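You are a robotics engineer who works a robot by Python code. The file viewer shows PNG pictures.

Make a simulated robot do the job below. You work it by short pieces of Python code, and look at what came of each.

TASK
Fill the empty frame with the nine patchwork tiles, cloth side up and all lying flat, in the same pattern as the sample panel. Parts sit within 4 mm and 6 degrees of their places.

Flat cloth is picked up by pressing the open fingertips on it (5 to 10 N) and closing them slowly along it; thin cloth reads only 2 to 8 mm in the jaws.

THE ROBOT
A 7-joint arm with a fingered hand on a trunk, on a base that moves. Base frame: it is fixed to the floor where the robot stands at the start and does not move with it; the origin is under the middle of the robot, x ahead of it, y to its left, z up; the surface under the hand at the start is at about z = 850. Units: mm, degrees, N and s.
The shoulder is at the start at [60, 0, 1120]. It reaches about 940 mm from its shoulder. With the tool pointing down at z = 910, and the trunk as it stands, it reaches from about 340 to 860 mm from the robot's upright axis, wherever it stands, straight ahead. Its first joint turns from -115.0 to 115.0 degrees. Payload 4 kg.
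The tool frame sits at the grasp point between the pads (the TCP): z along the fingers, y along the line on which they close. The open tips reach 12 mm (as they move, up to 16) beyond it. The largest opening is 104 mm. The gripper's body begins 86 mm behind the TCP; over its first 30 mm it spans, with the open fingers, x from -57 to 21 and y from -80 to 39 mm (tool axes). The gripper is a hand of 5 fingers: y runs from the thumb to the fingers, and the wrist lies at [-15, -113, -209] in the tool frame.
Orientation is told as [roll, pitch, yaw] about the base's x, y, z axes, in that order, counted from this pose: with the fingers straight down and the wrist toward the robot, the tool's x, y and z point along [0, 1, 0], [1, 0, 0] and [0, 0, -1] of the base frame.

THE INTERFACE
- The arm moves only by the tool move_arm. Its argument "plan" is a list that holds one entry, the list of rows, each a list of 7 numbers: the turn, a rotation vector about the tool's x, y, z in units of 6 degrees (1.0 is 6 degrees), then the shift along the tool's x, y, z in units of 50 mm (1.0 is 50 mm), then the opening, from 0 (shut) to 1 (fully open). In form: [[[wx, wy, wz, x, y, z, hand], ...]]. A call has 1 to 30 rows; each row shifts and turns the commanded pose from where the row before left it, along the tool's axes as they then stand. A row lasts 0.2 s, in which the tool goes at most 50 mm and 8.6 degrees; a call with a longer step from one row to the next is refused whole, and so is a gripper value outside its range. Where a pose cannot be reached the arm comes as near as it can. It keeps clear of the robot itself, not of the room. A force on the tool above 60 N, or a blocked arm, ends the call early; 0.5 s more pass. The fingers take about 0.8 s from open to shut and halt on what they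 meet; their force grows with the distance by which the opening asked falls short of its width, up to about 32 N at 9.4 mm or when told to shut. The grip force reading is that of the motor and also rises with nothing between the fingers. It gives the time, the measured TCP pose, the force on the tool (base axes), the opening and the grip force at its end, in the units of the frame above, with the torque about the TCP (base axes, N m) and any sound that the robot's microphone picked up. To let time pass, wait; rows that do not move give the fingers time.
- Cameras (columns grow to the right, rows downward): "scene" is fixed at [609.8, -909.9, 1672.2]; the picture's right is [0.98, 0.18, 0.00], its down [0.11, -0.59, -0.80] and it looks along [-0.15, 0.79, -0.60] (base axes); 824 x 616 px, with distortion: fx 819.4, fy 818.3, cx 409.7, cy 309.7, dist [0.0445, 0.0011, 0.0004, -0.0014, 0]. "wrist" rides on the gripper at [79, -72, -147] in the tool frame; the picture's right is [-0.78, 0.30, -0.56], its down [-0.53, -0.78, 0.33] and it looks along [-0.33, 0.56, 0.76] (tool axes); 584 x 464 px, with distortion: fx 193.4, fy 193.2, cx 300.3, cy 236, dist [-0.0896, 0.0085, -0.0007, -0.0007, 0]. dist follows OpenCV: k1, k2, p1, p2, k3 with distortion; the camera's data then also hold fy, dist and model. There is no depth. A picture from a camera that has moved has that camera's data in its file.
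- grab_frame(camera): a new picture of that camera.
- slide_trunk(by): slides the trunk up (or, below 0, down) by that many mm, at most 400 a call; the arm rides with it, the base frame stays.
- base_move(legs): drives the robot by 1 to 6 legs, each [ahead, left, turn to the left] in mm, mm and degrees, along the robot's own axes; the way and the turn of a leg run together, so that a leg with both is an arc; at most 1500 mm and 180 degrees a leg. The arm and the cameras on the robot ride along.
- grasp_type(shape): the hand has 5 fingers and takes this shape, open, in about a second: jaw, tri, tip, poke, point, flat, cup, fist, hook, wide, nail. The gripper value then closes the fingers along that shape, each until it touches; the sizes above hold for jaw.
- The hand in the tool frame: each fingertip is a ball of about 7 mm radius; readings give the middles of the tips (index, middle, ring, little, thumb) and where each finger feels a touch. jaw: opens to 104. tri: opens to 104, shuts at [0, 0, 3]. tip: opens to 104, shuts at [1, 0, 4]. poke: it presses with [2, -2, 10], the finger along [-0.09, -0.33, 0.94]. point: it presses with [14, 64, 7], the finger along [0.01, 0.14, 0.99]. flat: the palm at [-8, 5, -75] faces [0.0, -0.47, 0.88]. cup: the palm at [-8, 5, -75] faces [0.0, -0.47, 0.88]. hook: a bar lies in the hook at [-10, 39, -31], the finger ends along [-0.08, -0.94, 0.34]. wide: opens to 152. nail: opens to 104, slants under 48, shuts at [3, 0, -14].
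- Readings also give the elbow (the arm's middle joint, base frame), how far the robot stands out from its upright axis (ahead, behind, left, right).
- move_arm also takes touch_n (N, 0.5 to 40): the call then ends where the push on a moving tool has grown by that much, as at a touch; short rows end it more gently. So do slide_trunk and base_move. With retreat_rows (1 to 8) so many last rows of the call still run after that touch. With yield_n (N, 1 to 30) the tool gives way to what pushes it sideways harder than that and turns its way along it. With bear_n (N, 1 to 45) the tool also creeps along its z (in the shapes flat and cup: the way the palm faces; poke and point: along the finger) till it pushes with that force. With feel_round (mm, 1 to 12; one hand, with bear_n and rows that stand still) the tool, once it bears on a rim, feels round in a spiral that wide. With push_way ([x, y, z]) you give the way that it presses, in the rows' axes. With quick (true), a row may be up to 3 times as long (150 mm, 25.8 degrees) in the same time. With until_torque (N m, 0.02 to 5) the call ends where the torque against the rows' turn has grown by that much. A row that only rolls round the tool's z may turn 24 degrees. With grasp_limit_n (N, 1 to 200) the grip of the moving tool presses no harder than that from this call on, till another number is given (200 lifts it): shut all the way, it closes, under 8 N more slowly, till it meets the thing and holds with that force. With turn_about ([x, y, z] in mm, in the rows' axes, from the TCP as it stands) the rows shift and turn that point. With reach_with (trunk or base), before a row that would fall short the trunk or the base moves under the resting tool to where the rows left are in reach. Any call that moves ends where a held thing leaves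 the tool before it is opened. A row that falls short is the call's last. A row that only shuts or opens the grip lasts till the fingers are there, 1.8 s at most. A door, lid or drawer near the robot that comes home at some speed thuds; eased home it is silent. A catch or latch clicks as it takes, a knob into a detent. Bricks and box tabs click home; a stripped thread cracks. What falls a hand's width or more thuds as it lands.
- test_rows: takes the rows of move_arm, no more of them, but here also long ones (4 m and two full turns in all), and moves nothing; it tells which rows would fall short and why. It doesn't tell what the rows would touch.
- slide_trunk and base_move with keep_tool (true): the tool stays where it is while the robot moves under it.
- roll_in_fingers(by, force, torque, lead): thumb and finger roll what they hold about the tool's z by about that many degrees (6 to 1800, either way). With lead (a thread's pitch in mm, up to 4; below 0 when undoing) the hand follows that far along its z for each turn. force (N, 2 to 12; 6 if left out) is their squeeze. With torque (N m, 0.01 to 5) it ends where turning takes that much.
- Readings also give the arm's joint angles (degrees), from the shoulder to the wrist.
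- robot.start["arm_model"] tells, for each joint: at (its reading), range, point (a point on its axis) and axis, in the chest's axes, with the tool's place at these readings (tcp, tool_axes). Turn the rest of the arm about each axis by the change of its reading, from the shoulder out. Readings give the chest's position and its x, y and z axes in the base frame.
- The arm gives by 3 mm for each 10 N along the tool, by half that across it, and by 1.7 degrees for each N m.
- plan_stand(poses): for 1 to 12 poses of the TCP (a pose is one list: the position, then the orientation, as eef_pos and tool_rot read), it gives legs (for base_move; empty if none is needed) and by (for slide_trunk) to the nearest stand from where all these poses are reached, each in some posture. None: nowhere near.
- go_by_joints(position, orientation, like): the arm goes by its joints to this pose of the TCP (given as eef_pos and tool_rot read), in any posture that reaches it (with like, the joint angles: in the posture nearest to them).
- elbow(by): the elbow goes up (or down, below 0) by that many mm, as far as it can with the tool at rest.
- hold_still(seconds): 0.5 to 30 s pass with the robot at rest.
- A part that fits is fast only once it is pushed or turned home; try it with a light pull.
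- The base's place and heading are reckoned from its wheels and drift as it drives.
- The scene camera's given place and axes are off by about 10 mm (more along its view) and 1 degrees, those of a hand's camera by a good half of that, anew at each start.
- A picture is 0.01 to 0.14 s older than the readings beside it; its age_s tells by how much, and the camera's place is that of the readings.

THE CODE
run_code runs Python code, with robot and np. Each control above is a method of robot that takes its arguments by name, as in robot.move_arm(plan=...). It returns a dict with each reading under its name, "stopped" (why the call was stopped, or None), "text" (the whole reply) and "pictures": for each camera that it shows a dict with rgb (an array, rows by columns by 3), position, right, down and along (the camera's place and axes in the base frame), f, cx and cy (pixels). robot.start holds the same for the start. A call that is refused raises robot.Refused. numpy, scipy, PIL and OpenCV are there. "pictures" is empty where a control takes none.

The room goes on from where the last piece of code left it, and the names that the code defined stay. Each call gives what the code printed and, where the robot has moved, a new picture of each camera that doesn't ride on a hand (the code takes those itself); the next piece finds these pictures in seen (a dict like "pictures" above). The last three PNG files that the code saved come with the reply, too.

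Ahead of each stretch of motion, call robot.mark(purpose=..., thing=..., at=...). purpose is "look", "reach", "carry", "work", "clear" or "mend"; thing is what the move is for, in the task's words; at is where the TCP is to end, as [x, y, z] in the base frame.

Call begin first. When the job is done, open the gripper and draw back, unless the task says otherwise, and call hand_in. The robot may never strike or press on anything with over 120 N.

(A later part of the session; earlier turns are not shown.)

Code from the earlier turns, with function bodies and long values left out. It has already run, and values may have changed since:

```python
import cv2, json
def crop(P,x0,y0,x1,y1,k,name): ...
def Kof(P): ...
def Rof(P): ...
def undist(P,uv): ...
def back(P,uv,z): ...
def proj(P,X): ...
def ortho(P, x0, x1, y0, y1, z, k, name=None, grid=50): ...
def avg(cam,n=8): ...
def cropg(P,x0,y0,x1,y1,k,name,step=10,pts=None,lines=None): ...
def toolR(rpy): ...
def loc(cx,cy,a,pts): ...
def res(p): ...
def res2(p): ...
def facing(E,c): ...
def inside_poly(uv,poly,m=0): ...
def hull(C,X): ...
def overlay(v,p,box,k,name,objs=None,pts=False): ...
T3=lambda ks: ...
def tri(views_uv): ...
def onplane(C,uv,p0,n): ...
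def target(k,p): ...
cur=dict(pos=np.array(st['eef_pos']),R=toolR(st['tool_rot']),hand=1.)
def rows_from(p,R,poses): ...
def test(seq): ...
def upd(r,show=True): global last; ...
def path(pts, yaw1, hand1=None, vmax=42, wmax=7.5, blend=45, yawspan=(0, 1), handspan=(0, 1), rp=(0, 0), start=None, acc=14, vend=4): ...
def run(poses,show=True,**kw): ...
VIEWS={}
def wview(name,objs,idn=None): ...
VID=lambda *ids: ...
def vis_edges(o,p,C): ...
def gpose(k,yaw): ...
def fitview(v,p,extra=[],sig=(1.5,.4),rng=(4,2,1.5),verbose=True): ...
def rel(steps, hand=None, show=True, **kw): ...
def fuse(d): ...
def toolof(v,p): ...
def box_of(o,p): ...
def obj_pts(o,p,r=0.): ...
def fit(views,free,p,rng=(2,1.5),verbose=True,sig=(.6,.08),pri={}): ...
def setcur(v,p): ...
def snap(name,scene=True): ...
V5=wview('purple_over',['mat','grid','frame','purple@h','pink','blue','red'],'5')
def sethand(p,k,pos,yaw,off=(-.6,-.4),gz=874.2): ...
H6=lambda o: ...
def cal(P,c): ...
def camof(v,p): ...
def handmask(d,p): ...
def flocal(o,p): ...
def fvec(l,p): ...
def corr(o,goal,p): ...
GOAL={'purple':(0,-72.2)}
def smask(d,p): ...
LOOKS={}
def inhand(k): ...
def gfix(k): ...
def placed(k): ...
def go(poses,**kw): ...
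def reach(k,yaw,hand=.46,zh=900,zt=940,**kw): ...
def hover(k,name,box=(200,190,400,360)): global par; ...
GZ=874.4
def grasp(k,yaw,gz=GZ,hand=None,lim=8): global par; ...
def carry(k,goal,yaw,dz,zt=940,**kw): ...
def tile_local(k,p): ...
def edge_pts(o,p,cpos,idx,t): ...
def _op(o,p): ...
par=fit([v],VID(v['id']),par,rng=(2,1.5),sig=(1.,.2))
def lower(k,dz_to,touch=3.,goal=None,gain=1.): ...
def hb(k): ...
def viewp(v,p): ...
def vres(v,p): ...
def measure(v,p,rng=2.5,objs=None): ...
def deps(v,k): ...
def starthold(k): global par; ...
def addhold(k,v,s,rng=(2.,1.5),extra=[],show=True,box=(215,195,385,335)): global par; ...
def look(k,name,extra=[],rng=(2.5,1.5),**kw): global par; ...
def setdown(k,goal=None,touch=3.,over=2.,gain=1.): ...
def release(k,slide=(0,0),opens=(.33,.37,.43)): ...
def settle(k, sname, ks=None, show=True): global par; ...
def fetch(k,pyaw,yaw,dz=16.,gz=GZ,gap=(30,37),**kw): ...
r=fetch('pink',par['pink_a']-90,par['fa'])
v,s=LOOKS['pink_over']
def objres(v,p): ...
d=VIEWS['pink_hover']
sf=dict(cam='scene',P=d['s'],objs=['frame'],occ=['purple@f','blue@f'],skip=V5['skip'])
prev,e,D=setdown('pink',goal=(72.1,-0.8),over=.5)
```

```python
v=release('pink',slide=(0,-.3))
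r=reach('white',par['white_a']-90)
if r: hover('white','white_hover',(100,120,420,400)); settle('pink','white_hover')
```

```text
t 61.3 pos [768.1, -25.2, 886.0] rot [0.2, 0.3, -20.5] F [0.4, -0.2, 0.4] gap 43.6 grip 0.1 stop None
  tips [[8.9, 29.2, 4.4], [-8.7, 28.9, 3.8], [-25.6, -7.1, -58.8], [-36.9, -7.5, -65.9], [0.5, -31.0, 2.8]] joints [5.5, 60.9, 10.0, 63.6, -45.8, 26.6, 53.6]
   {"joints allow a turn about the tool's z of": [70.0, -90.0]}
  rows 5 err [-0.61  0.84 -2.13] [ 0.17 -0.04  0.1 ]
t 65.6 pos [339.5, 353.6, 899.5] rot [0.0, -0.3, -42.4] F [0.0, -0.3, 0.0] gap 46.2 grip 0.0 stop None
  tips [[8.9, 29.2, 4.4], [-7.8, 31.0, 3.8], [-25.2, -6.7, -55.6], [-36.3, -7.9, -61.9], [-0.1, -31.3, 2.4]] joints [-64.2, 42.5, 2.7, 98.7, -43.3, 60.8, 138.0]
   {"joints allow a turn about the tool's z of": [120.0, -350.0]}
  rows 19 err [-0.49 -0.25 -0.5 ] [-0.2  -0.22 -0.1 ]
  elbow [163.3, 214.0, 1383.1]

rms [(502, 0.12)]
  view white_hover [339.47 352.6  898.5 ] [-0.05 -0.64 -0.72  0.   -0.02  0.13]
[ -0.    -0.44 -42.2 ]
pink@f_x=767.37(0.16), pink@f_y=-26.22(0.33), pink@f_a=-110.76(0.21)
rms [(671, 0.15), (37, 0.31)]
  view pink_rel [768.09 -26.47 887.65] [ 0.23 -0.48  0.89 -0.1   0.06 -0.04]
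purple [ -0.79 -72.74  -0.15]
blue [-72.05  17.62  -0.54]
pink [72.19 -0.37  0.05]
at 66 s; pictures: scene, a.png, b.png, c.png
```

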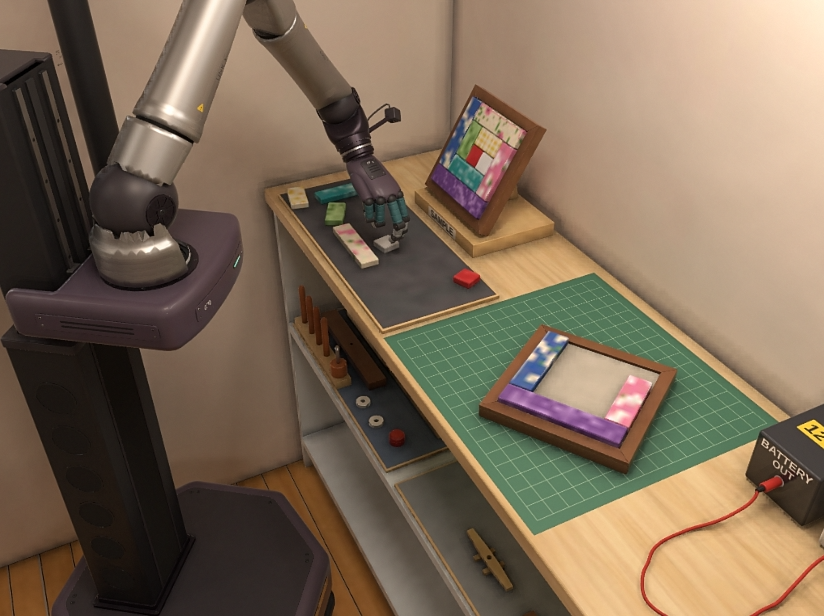

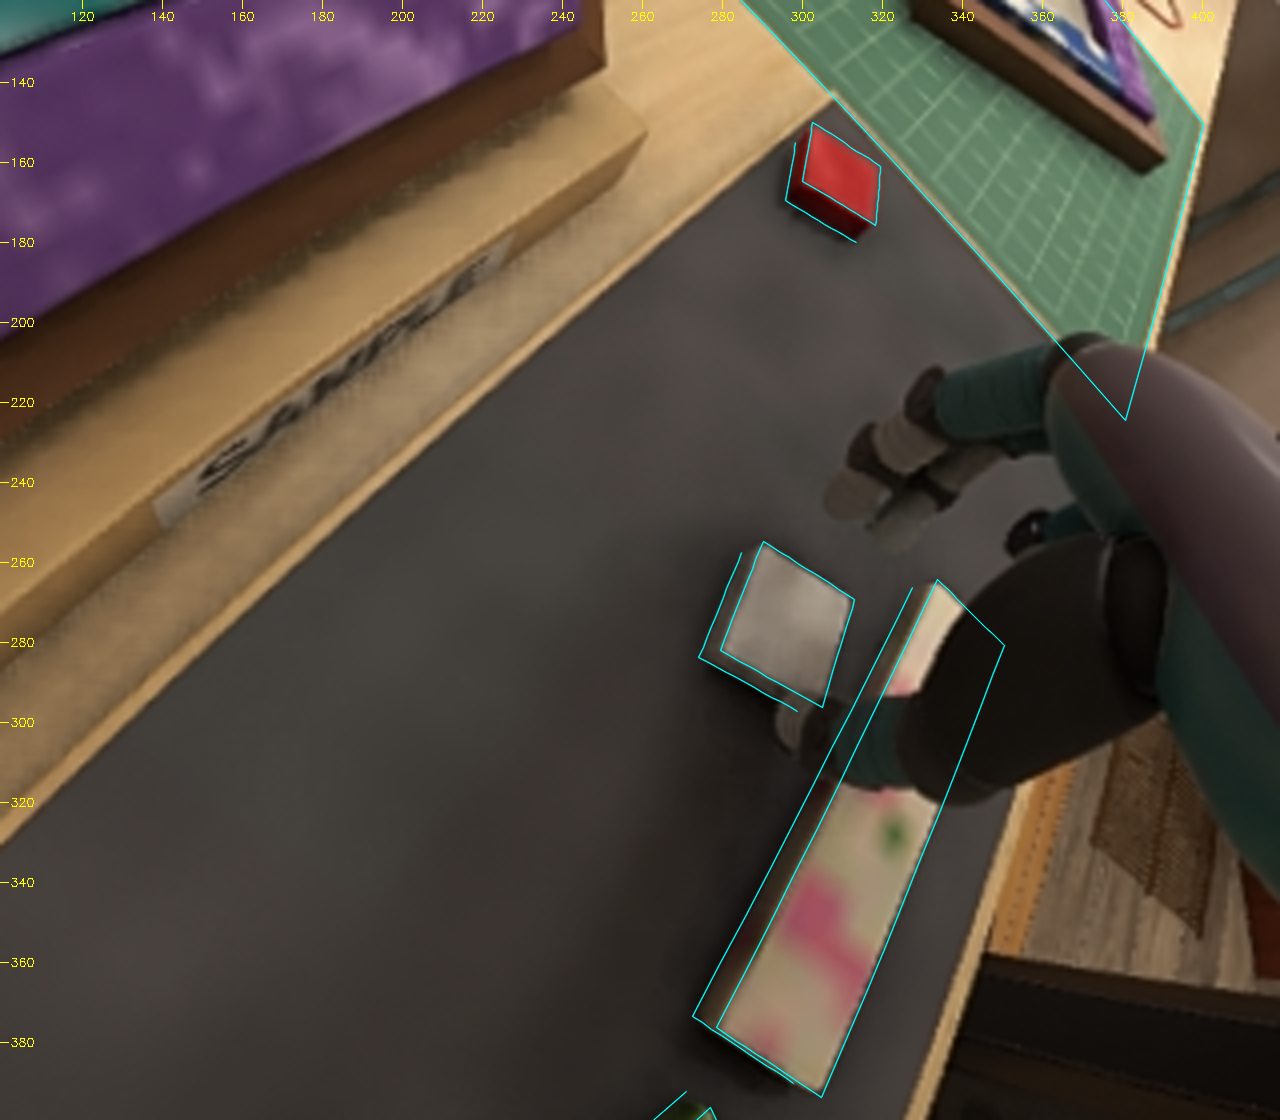

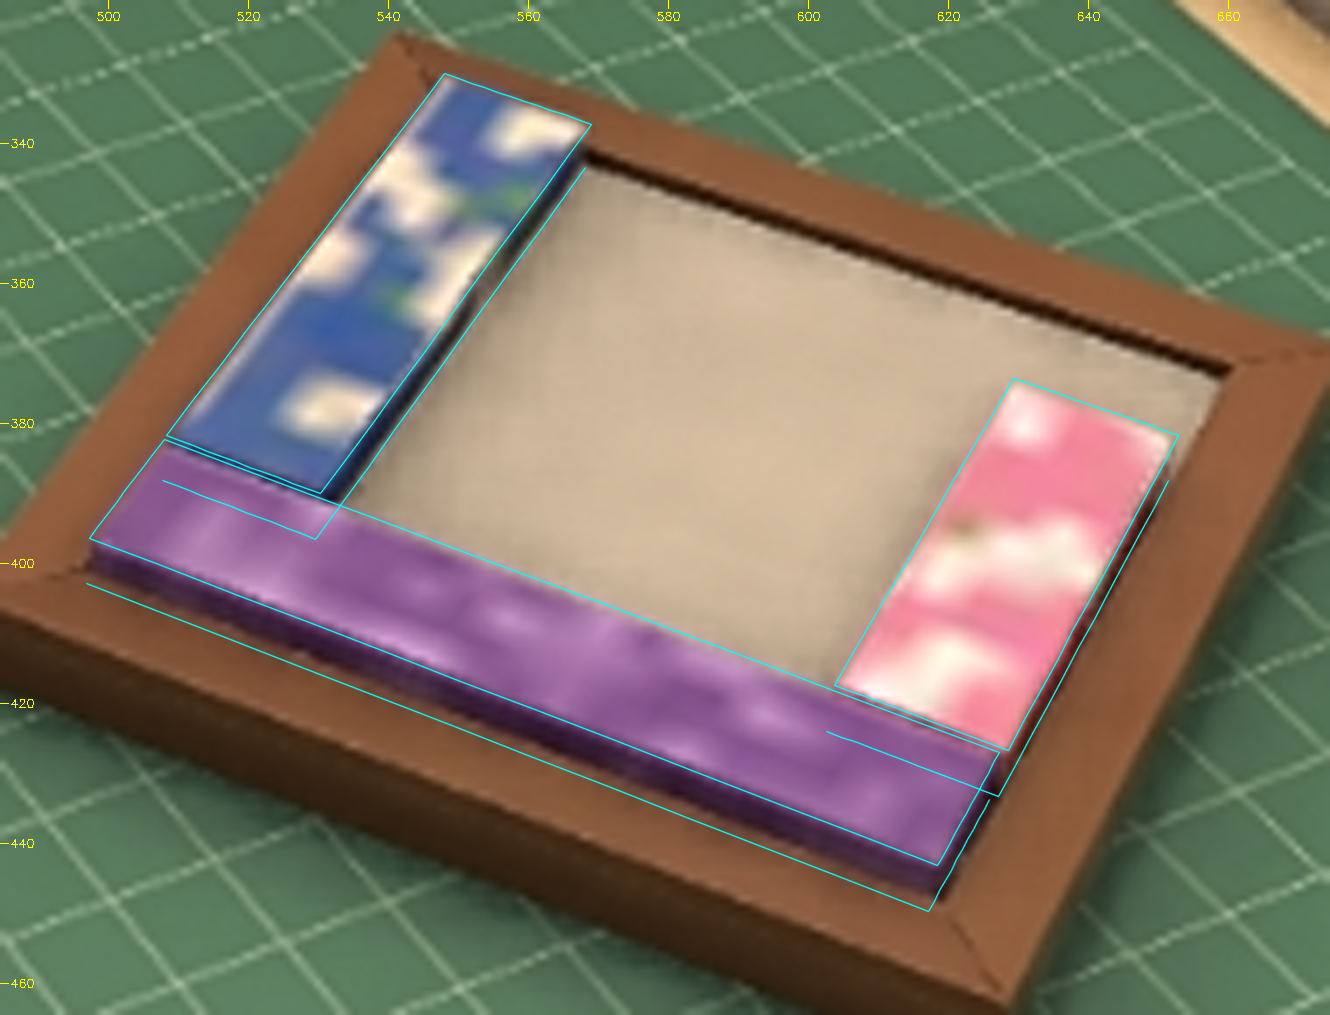

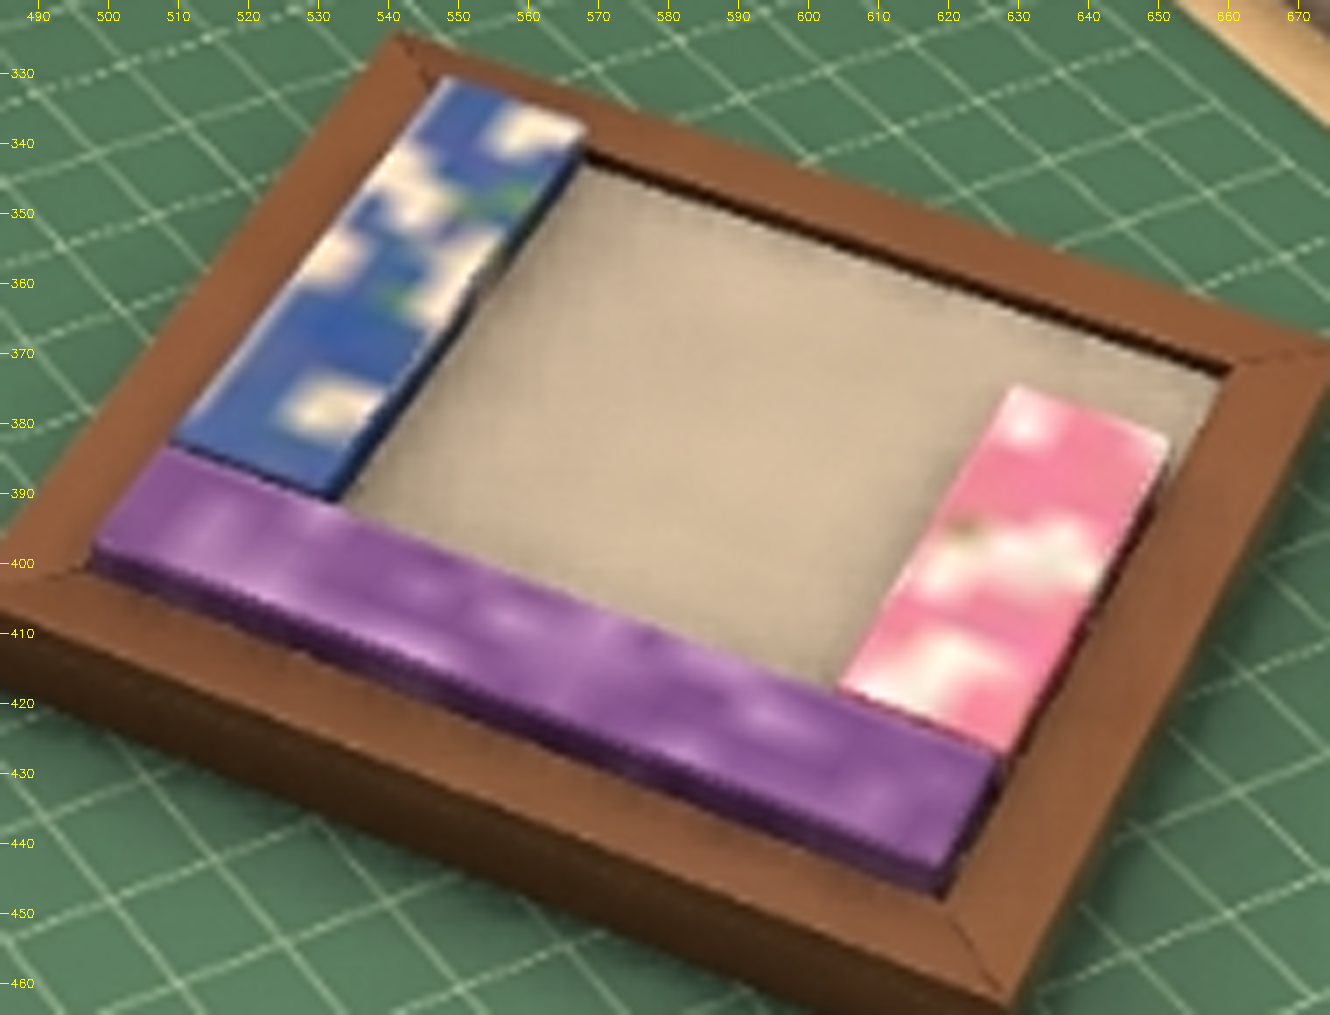

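```python
GOAL['white']=(35.0,-0.2)
r=fetch('white',par['white_a']-90,par['fa']+90,gz=874.)
if r: look('white','white_over',box=(235,195,395,335))
```

```text
t 68.2 pos [340.3, 354.0, 875.0] rot [0.1, 0.1, -42.4] F [0.7, 0.1, 0.5] gap 31.0 grip 7.8 stop None
  tips [[8.7, 23.5, 4.1], [-9.4, 24.3, 3.7], [-25.1, -7.7, -58.2], [-35.9, -7.4, -64.5], [-0.5, -22.0, 3.4]] joints [-64.5, 45.6, 2.1, 98.3, -43.9, 58.3, 139.8]
   {'mean force': [0.06, -0.03, -0.03], 'touch': [[9.2, 17.5, 4.2], [-7.9, 17.9, 3.9], None, None, [-0.3, -17.3, 2.7]], "joints allow a turn about the tool's z of": [120.0, -360.0]}
  rows 7 err [0.31 0.15 1.  ] [ 0.14  0.01 -0.1 ]

rms [(460, 0.16)]
  view white_grip [340.11 353.39 874.49] [ 0.07 -0.27 -0.19  0.08 -0.11  0.12]
in hand (expected) [-0.36 -0.6   8.06]
in hand from tray [-0.36 -0.54  8.06] [-0.12 -0.19 -0.  ]
t 74.0 pos [732.3, -10.2, 902.7] rot [0.3, 0.2, 69.0] F [-0.4, -0.1, -1.0] gap 31.2 grip 7.6 stop None
  tips [[8.9, 22.0, 4.0], [-9.0, 23.5, 3.4], [-25.4, -4.6, -65.4], [-37.6, -6.9, -70.8], [-1.3, -22.6, 2.5]] joints [30.8, 87.0, 78.8, 40.9, -45.6, 68.3, -67.7]
   {'touch': [[8.8, 17.7, 3.4], [-9.2, 18.3, 5.0], None, None, [-1.0, -18.3, 4.4]], "joints allow a turn about the tool's z of": [170.0, -20.0]}
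  rows 23 err [-0.31  1.77  0.18] [-0.08  0.35 -0.19]
  elbow [358.2, -176.2, 1143.4]
hwhite0=-0.36(0.21), hwhite1=-0.57(0.29), hwhite2=8.22(0.32), hwhite3=0.07(0.84), hwhite4=-0.44(0.37), hwhite5=-0.02(0.51), hwhite6=0.24(0.24)
rms [(34, 0.13), (856, 0.09), (4, 0.26)]
  view white_over [731.86 -11.08 902.67] [-0.76  0.09 -0.09 -0.05  0.01  0.01]
dz 16.3 local [33.93  0.57 -0.15] tilt -0.24 -0.17
at 74 s; pictures: scene, a.png, b.png
```

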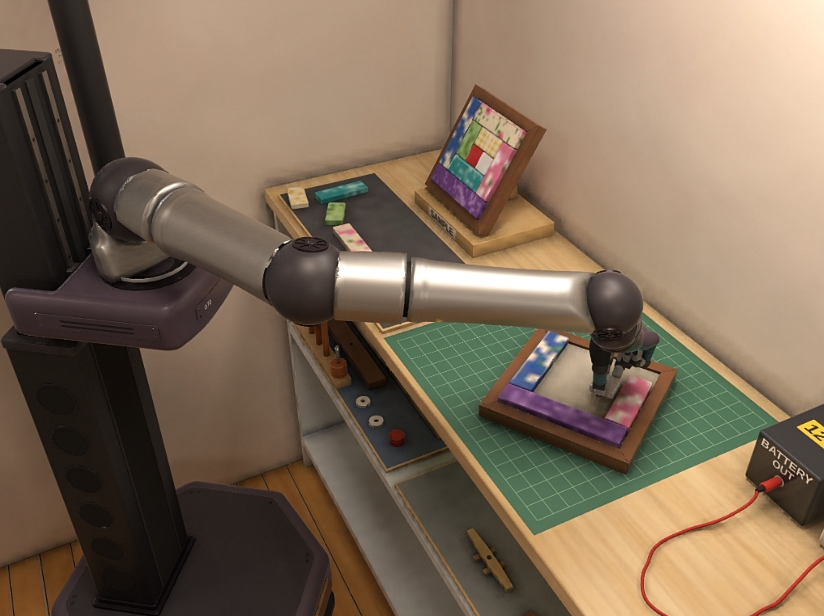

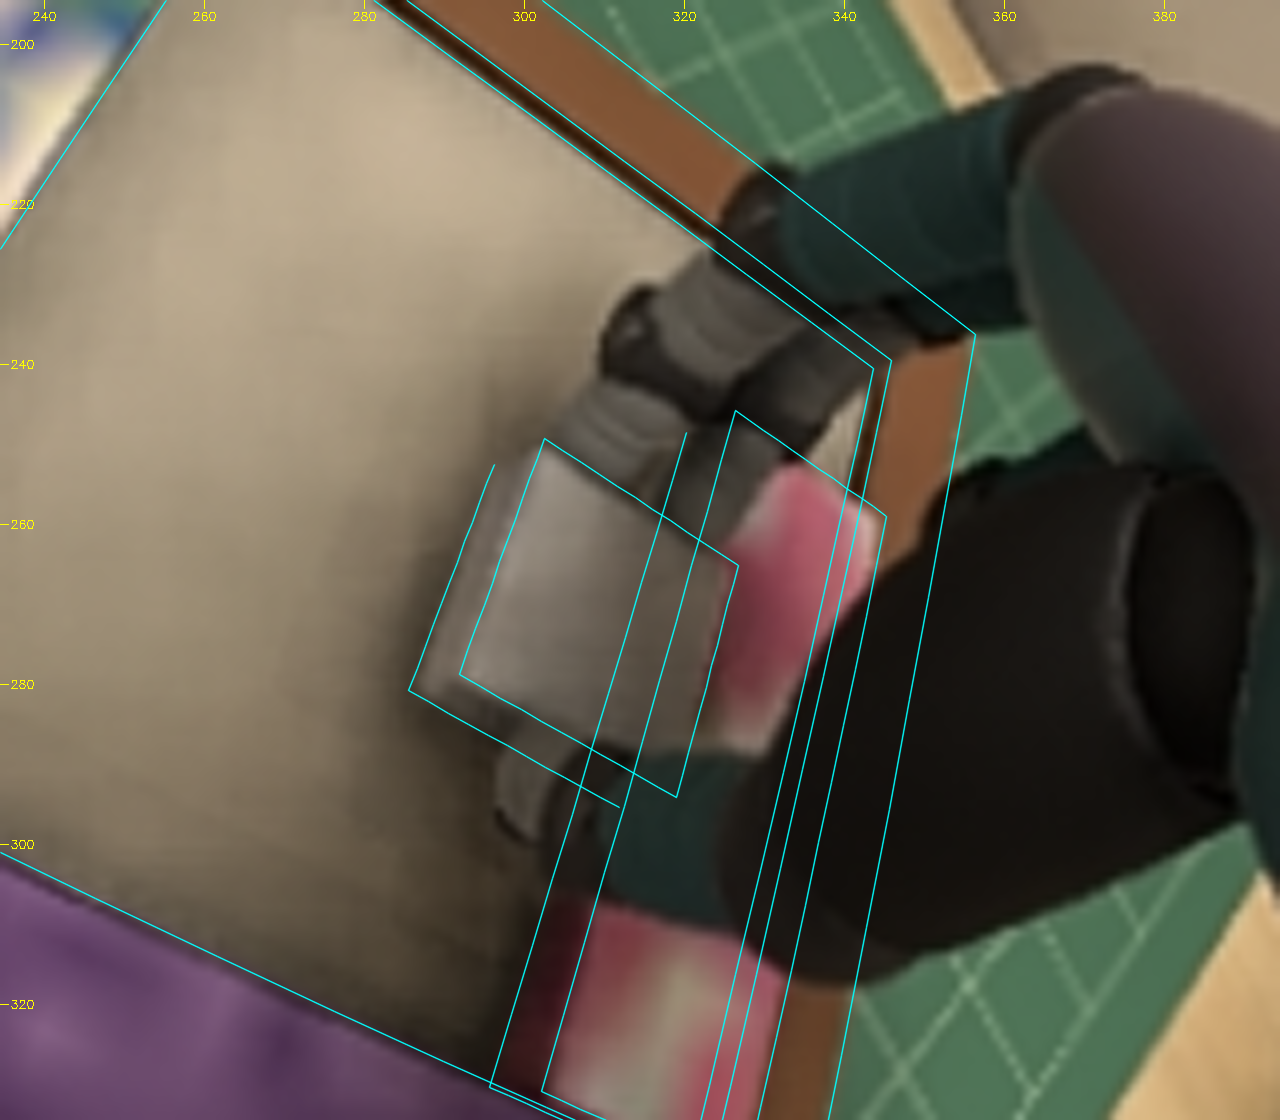

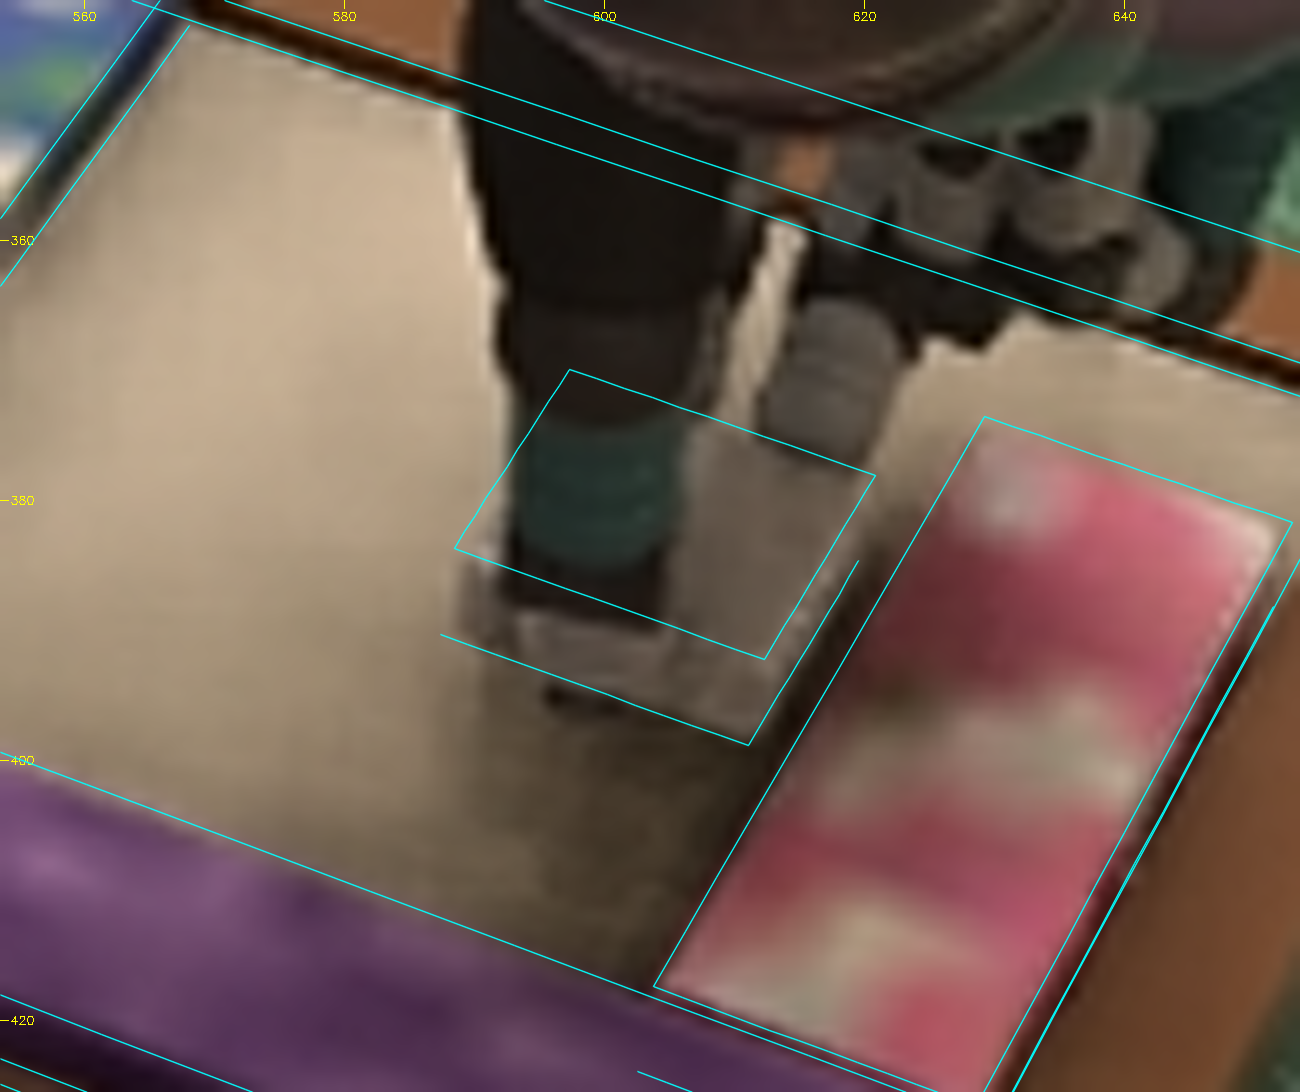

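```python
def descend(k,goal,dz_to,touch=3.,late=False):
    o=k+'@h'; e=corr(o,goal,par); D=par[o+'_dz']-dz_to; prev=cur['pos'].copy()
    n=max(3,int(np.ceil(D/3.))); w=np.sin(np.linspace(0,np.pi,n+2)[1:-1])+.3; w/=w.sum(); a=np.r_[.5,.35,.15,np.zeros(n-3)]
    if late: a=np.full(n,1/n)
    r=rel([(e[0]*a[i],e[1]*a[i],-D*w[i],e[2]*a[i]) for i in range(n)],hand=0.,touch_n=touch); return prev,e,D
prev,e,D=descend('white',(35.6,0.),1.6)
look('white','white_low',box=(235,195,395,335)); print('moved',cur['pos']-prev,'asked',e,D)
```

```text
white@h local [33.93  0.57 -0.15] error to fix [ 1.67 -0.57  0.15]
t 75.4 pos [733.0, -13.4, 886.3] rot [0.3, 0.2, 69.0] F [0.4, -0.5, 0.1] gap 29.7 grip 8.2 stop None
  tips [[8.9, 23.2, 3.7], [-9.0, 23.5, 3.4], [-25.4, -4.6, -65.4], [-37.6, -6.9, -70.8], [-0.1, -23.2, 2.7]] joints [30.4, 88.3, 78.2, 40.0, -45.5, 67.6, -68.9]
   {'touch': [[9.2, 17.3, 4.2], [-9.1, 18.4, 3.9], None, None, [-0.3, -18.1, 4.1]], "joints allow a turn about the tool's z of": [170.0, -20.0]}
  rows 5 err [-0.22 -1.2  -1.67] [-0.01  0.04 -0.16]
hwhite0=-0.22(0.19), hwhite1=-0.60(0.28), hwhite2=8.29(0.30), hwhite3=-0.20(0.80), hwhite4=-0.53(0.35), hwhite5=0.13(0.48), hwhite6=0.38(0.23)
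rms [(34, 0.16), (856, 0.09), (4, 0.19), (826, 0.1), (5, 0.23)]
  view white_low [732.94 -12.33 887.53] [-0.21  0.85  0.95  0.04  0.01  0.09]
dz 1.08 local [35.24 -0.24 -0.28] tilt 0.01 -0.24
moved [  1.08  -1.25 -15.15] asked [ 1.36 -1.13  0.15] 14.70127904414178
at 75 s; pictures: scene, a.png, b.png
```

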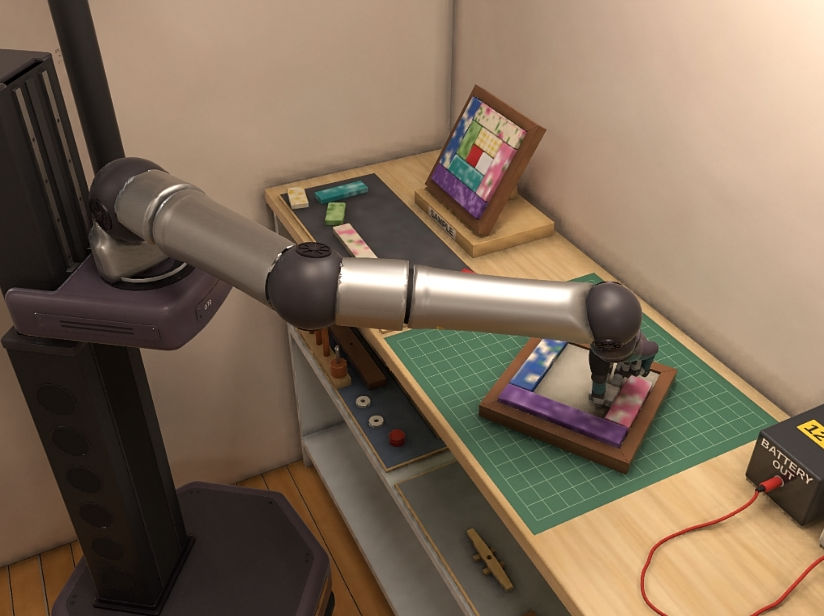

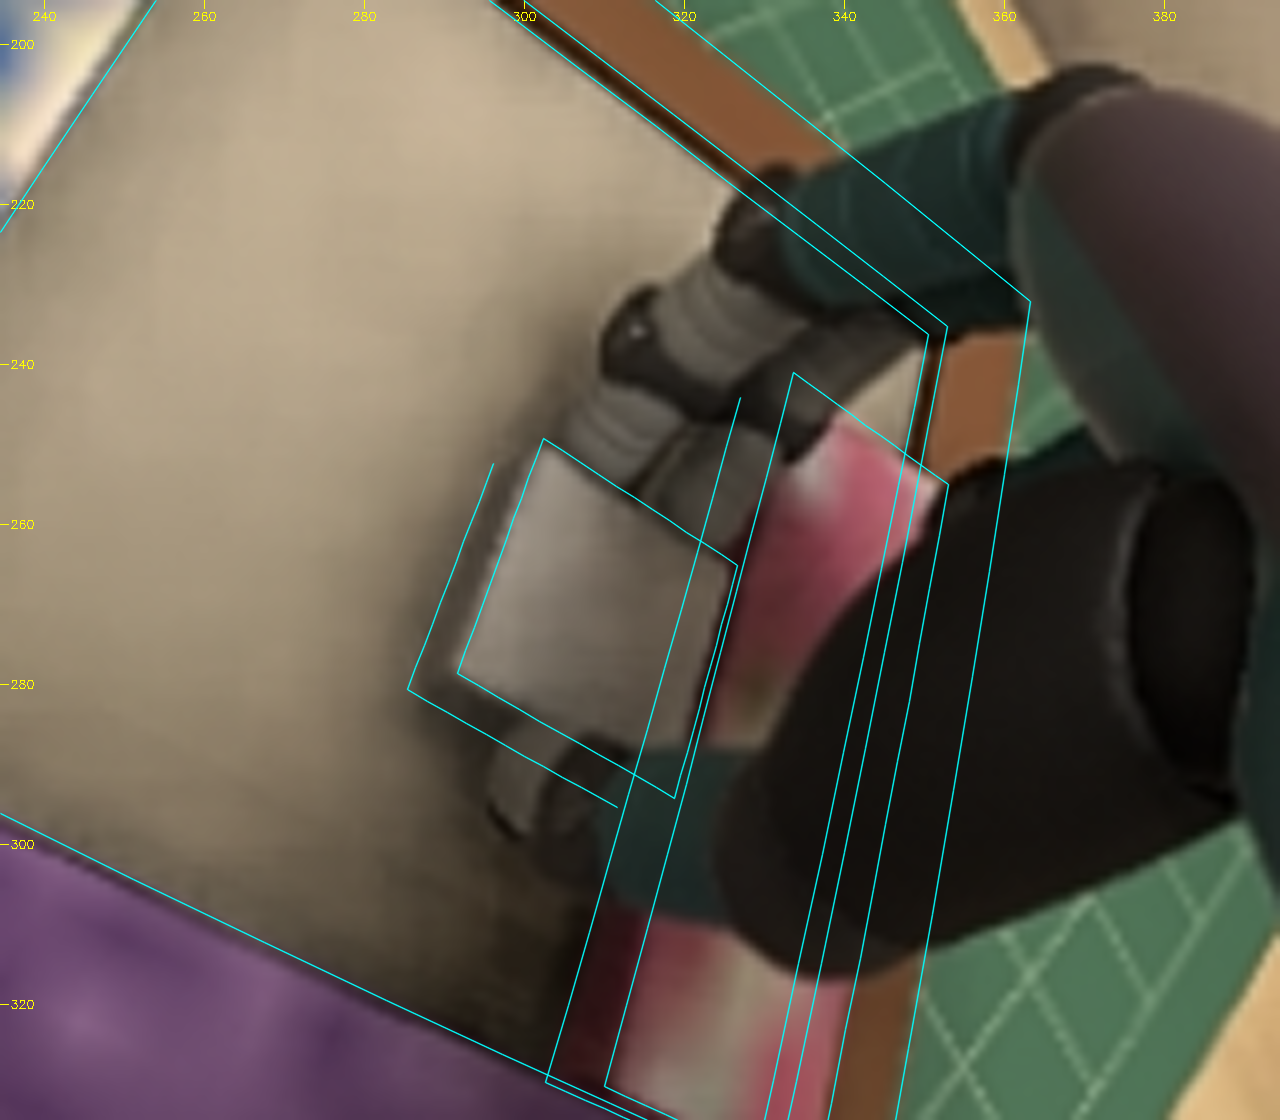

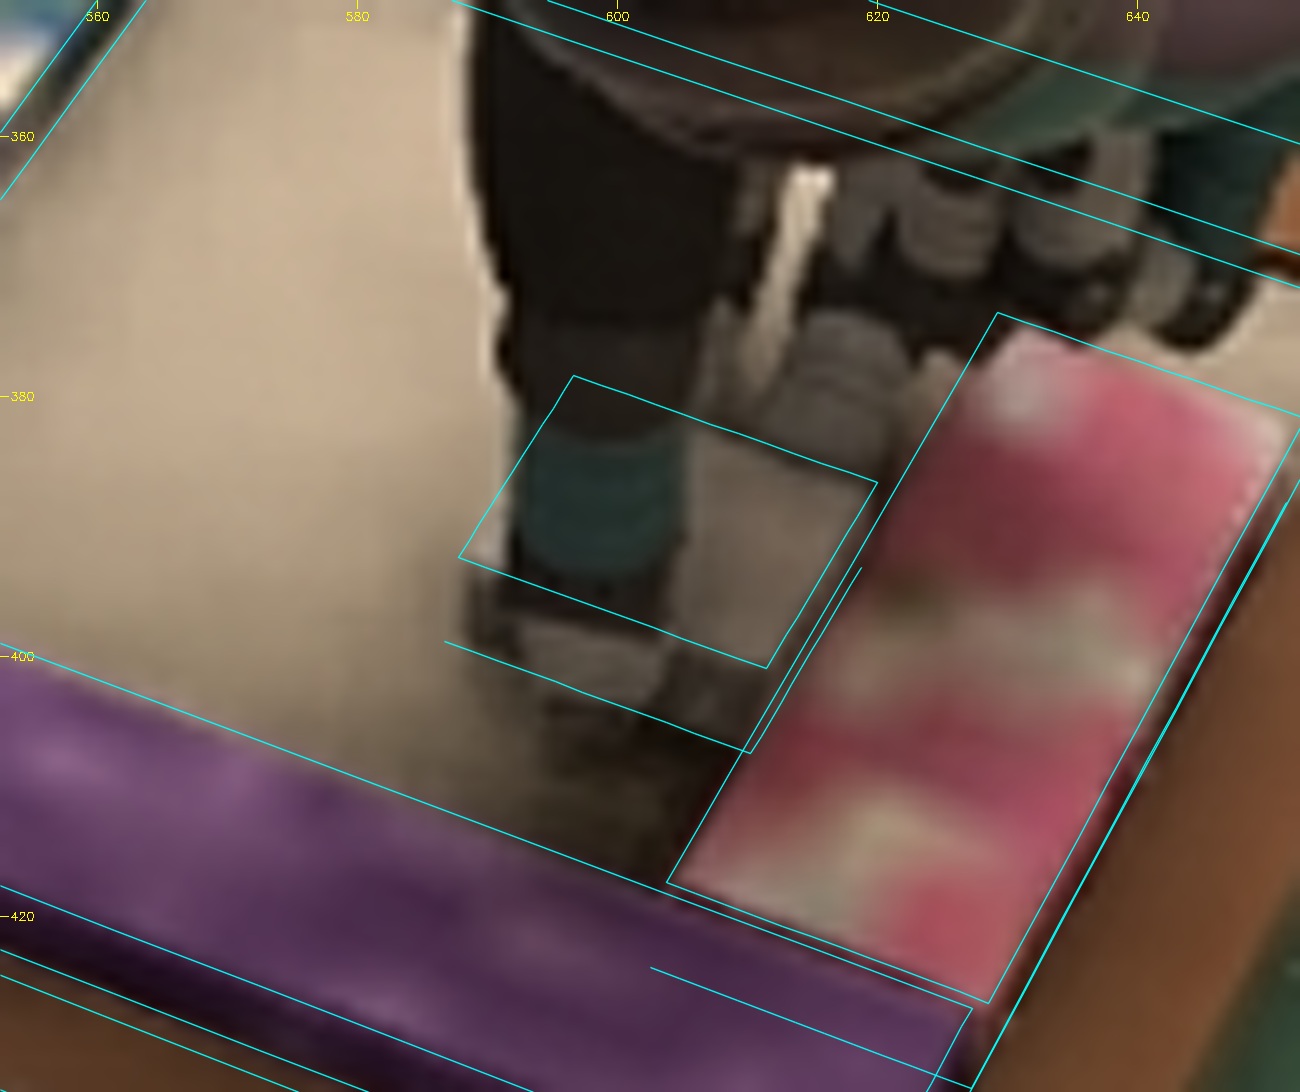

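```python
prev=cur['pos'].copy(); e=corr('white@h',(37.4,-0.2),par)
r=rel([(e[0]*.4,e[1]*.4,-.2,e[2]*.5),(e[0]*.35,e[1]*.35,-.3,e[2]*.5),(e[0]*.25,e[1]*.25,-.4,0)],hand=0.,touch_n=3.)
look('white','white_down',box=(235,195,395,335)); print('moved',cur['pos']-prev,'asked',e)
```

```text
white@h local [35.24 -0.24 -0.28] error to fix [2.16 0.04 0.28]
t 76.3 pos [734.9, -12.7, 886.2] rot [0.0, -0.1, 69.6] F [-2.1, -0.4, 1.9] gap 30.3 grip 7.8 stop None
  tips [[8.9, 23.2, 3.7], [-9.0, 23.5, 3.4], [-25.4, -4.6, -65.4], [-37.6, -6.9, -70.8], [-0.1, -23.2, 2.7]] joints [30.0, 88.6, 78.4, 39.1, -45.4, 67.9, -69.9]
   {'touch': [[9.0, 18.2, 3.7], [-9.3, 18.3, 3.9], None, None, [0.4, -17.8, 3.7]], "joints allow a turn about the tool's z of": [170.0, -10.0]}
  rows 3 err [-0.07  0.35 -0.43] [ 0.18 -0.38  0.28]
hwhite0=-0.10(0.18), hwhite1=-0.55(0.26), hwhite2=8.34(0.29), hwhite3=-0.22(0.77), hwhite4=-0.55(0.34), hwhite5=0.19(0.46), hwhite6=0.49(0.22)
rms [(34, 0.23), (856, 0.09), (4, 0.19), (826, 0.1), (5, 0.23), (821, 0.11), (5, 0.03)]
  view white_down [734.94 -12.2  886.95] [-0.14  0.22  0.46 -0.02  0.05  0.03]
dz 0.46 local [37.01  0.66  0.17] tilt 0.25 -0.63
moved [ 2.    0.12 -0.58] asked [ 2.03 -0.73  0.28]
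at 76 s; pictures: scene, a.png, b.png
```

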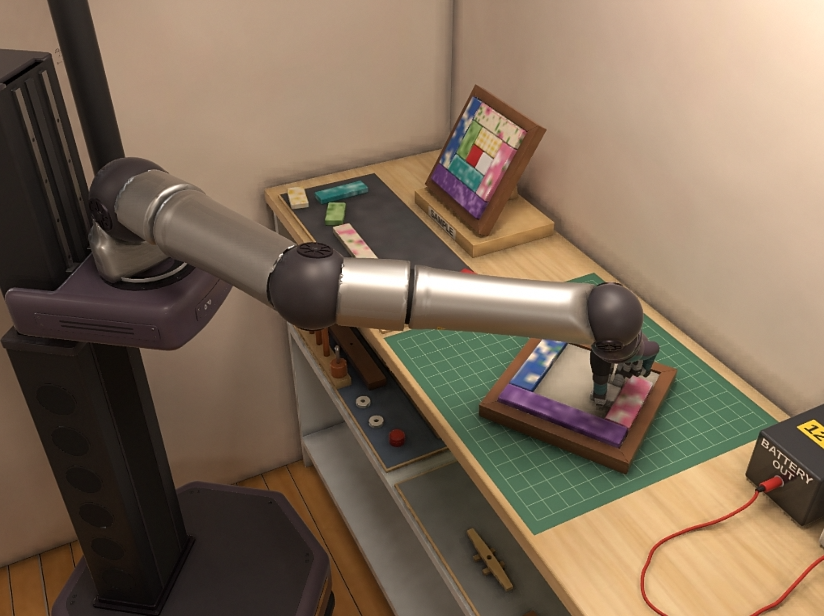

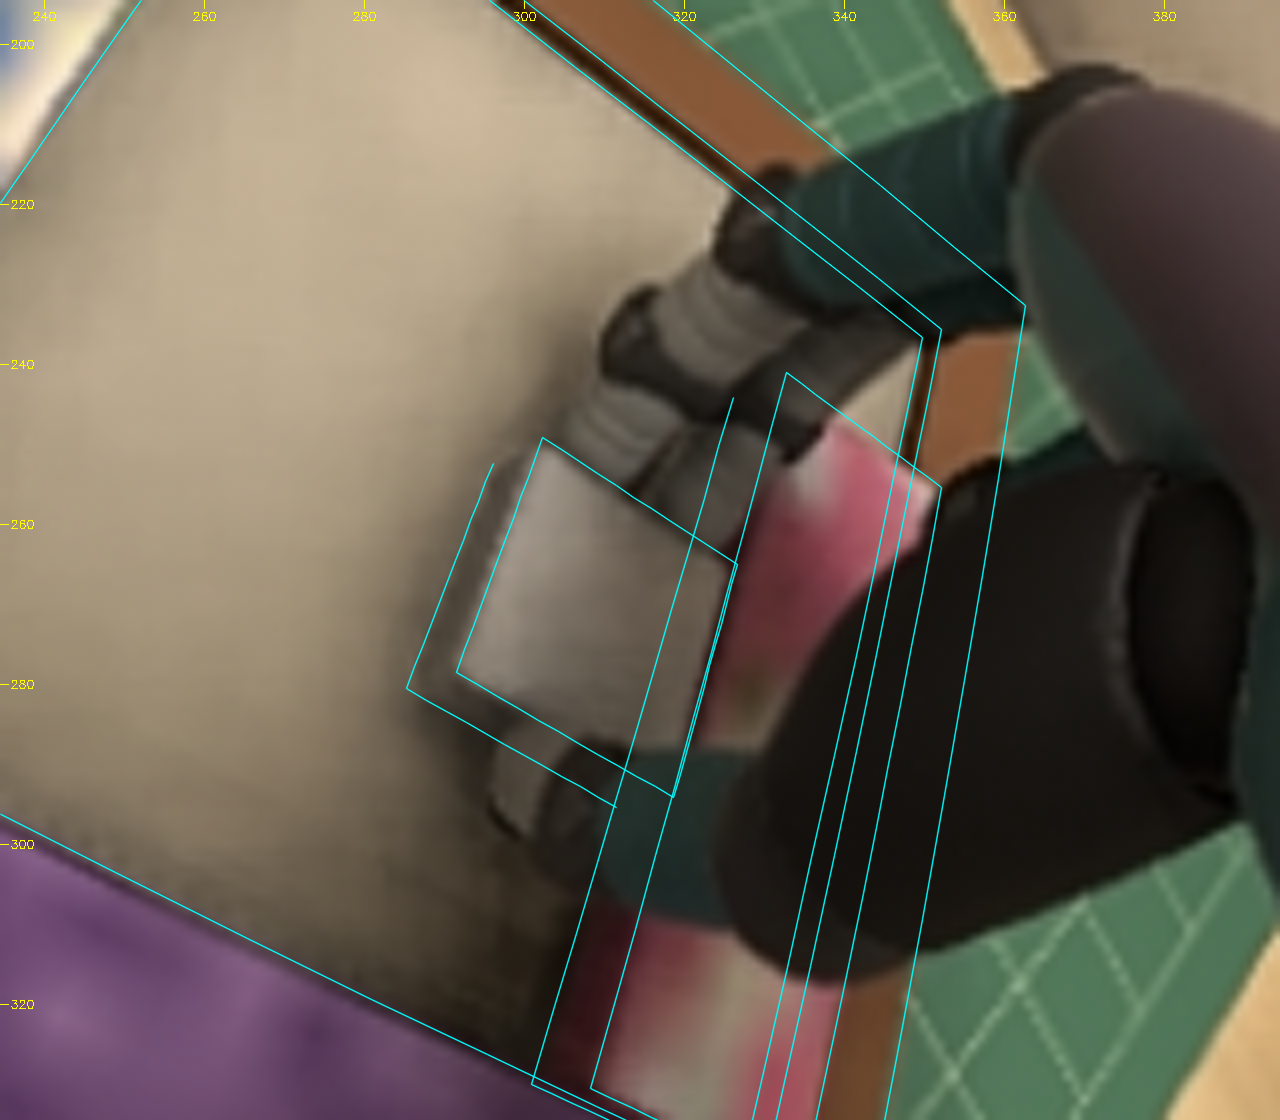

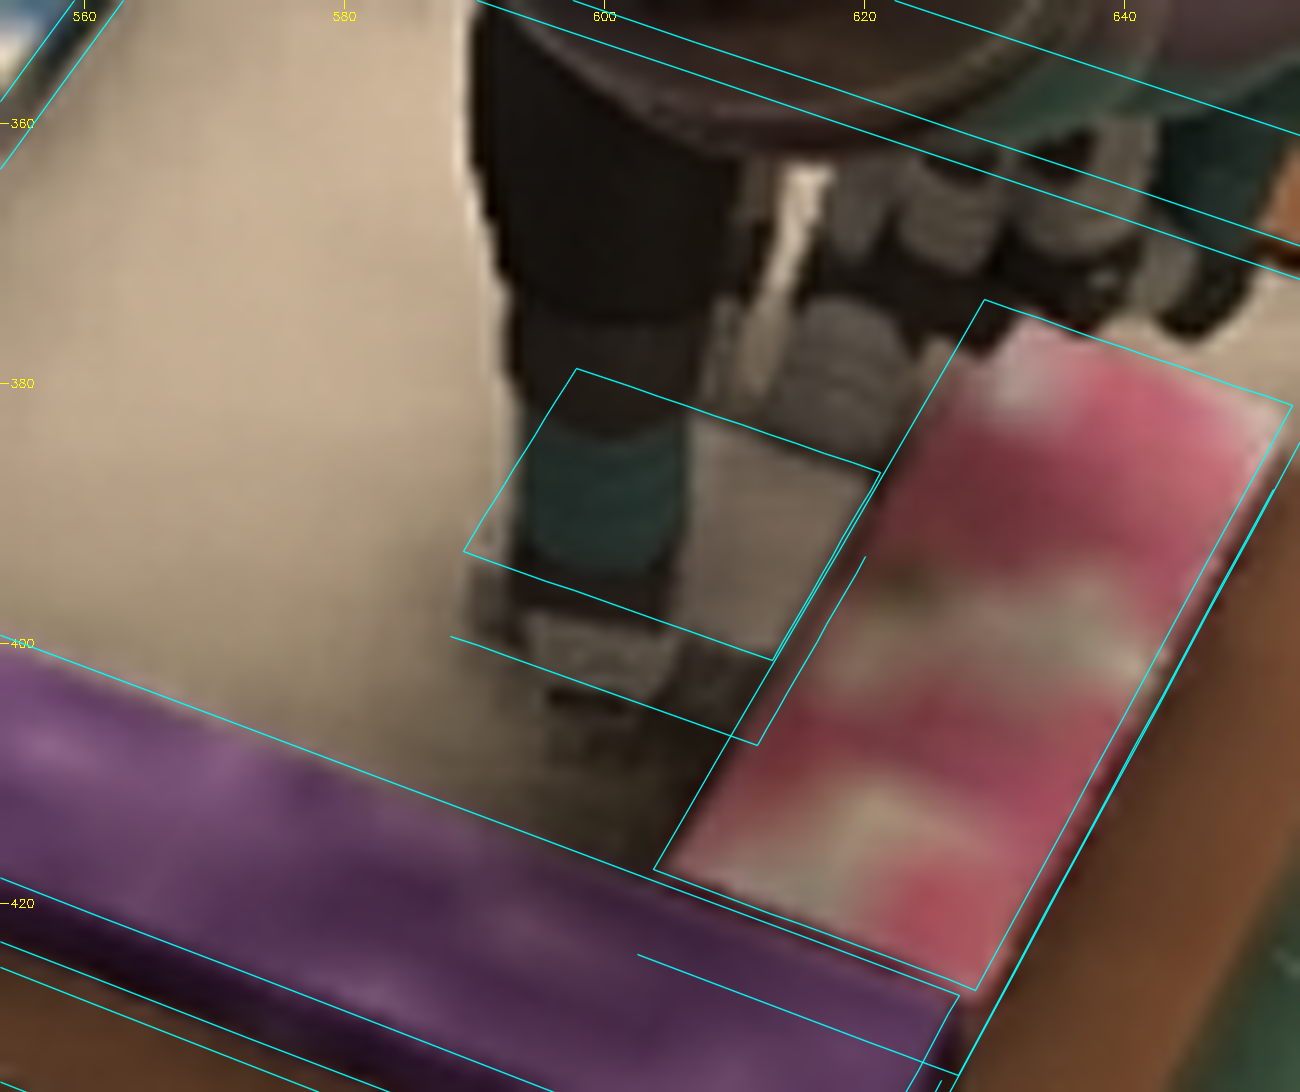

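```python
for n in ('white_over','white_low','white_down'):
    v,s=LOOKS[n]; v2=dict(v); v2['objs']=['mat','grid','frame','pink@f','purple@f','blue@f']; v2['occ']=['white@h']
    s2=dict(s); s2['objs']=['pink@f','frame']; s2['occ']=['white@h','purple@f','blue@f']; s2['skip']=V5['skip']
    p=fit([v2,s2],VID(v['id'])+['fx','fy','fa']+T3(['pink@f','purple@f','blue@f']),par,rng=(2,1.5),sig=(1.,.2),verbose=False)
    print(n,np.round([p['fx'],p['fy'],p['fa']],2),[flocal(q,p) for q in ('pink@f','purple@f','blue@f')])
def shift(a,b,box):
    x0,y0,x1,y1=box; A=cv2.cvtColor(a[y0:y1,x0:x1],cv2.COLOR_RGB2GRAY).astype(np.float32); B=cv2.cvtColor(b[y0:y1,x0:x1],cv2.COLOR_RGB2GRAY).astype(np.float32)
    M=np.eye(2,3,dtype=np.float32); cc,M=cv2.findTransformECC(A,B,M,cv2.MOTION_TRANSLATION,(3,100,1e-6),None,1); return M[:,2],cc
a,b=VIEWS['white_low']['s']['rgb'],VIEWS['white_down']['s']['rgb']
print('pink',shift(a,b,(615,392,640,420)),'frame',shift(a,b,(615,450,645,478)),'frame2',shift(a,b,(660,362,682,385)))
```

```text
white_over [700.1   -0.18 -20.89] [array([72.13, -0.35,  0.33]), array([ -0.59, -72.49,   0.1 ]), array([-71.75,  18.12,  -0.31])]
white_low [700.17  -0.2  -20.89] [array([72.3 , -0.03,  0.03]), array([ -0.5, -72.6,   0.1]), array([-71.75,  18.25,  -0.36])]
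white_down [700.17  -0.18 -20.89] [array([73.28,  0.11, -0.46]), array([ -0.51, -72.71,   0.07]), array([-71.79,  17.87,  -0.35])]
pink (array([ 0.52, -0.02], dtype=float32), 0.9077010929254898) frame (array([0.03, 0.01], dtype=float32), 0.9985855476998073) frame2 (array([-0.01, -0.  ], dtype=float32), 0.9974808174297988)
at 76 s; pictures: none, as the robot has not moved
```

```python
for t in T3(['pink@f']): par[t]=p[t]
v=release('white',slide=(-.6,-.6),opens=(.33,.37,.42))
r=reach('red',par['red_a'])
if r: hover('red','red_hover',(100,120,420,400)); settle('white','red_hover',['white','pink'])
```

```text
t 78.5 pos [735.9, -13.2, 886.1] rot [0.0, -0.1, 69.6] F [0.1, 0.1, -0.3] gap 42.9 grip 0.2 stop None
  tips [[8.9, 29.0, 4.5], [-7.5, 29.0, 4.1], [-24.4, -7.0, -56.6], [-36.3, -7.9, -61.9], [0.1, -30.0, 3.2]] joints [30.0, 88.5, 78.4, 39.0, -45.4, 67.9, -70.0]
   {"joints allow a turn about the tool's z of": [170.0, -10.0]}
  rows 5 err [ 1.73 -0.65 -1.65] [0.09 0.05 0.05]
t 82.0 pos [501.4, 264.0, 900.1] rot [0.1, 0.3, 60.8] F [-0.1, 0.5, 0.0] gap 45.7 grip 0.0 stop None
  tips [[8.6, 31.1, 3.2], [-7.6, 31.0, 4.1], [-24.8, -7.1, -54.2], [-36.3, -7.9, -61.9], [0.7, -30.6, 3.0]] joints [18.4, 54.9, 54.4, 104.6, -61.8, 16.0, 6.8]
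   {"joints allow a turn about the tool's z of": [10.0, -170.0]}
  rows 14 err [ 0.32 -0.96  0.1 ] [-0.21  0.23  0.16]
  elbow [333.5, -93.2, 1324.1]

rms [(449, 0.2)]
  view red_hover [500.51 264.49 900.84] [-1.28  0.77  0.02 -0.24  0.14 -0.04]
[ 0.06  0.49 60.71]
white@f_x=735.01(0.16), white@f_y=-12.64(0.19), white@f_a=-20.91(0.80), pink@f_x=768.06(0.22), pink@f_y=-26.38(0.33), pink@f_a=-110.92(0.35)
rms [(823, 0.1), (69, 0.28)]
  view white_rel [735.49 -12.86 886.98] [ 0.1   0.48  0.16 -0.09 -0.    0.01]
purple [ -0.79 -72.74  -0.15]
blue [-72.05  17.62  -0.54]
pink [72.89 -0.27 -0.11]
white [37.11  0.83 -0.09]
at 82 s; pictures: scene, a.png, b.png, c.png
```

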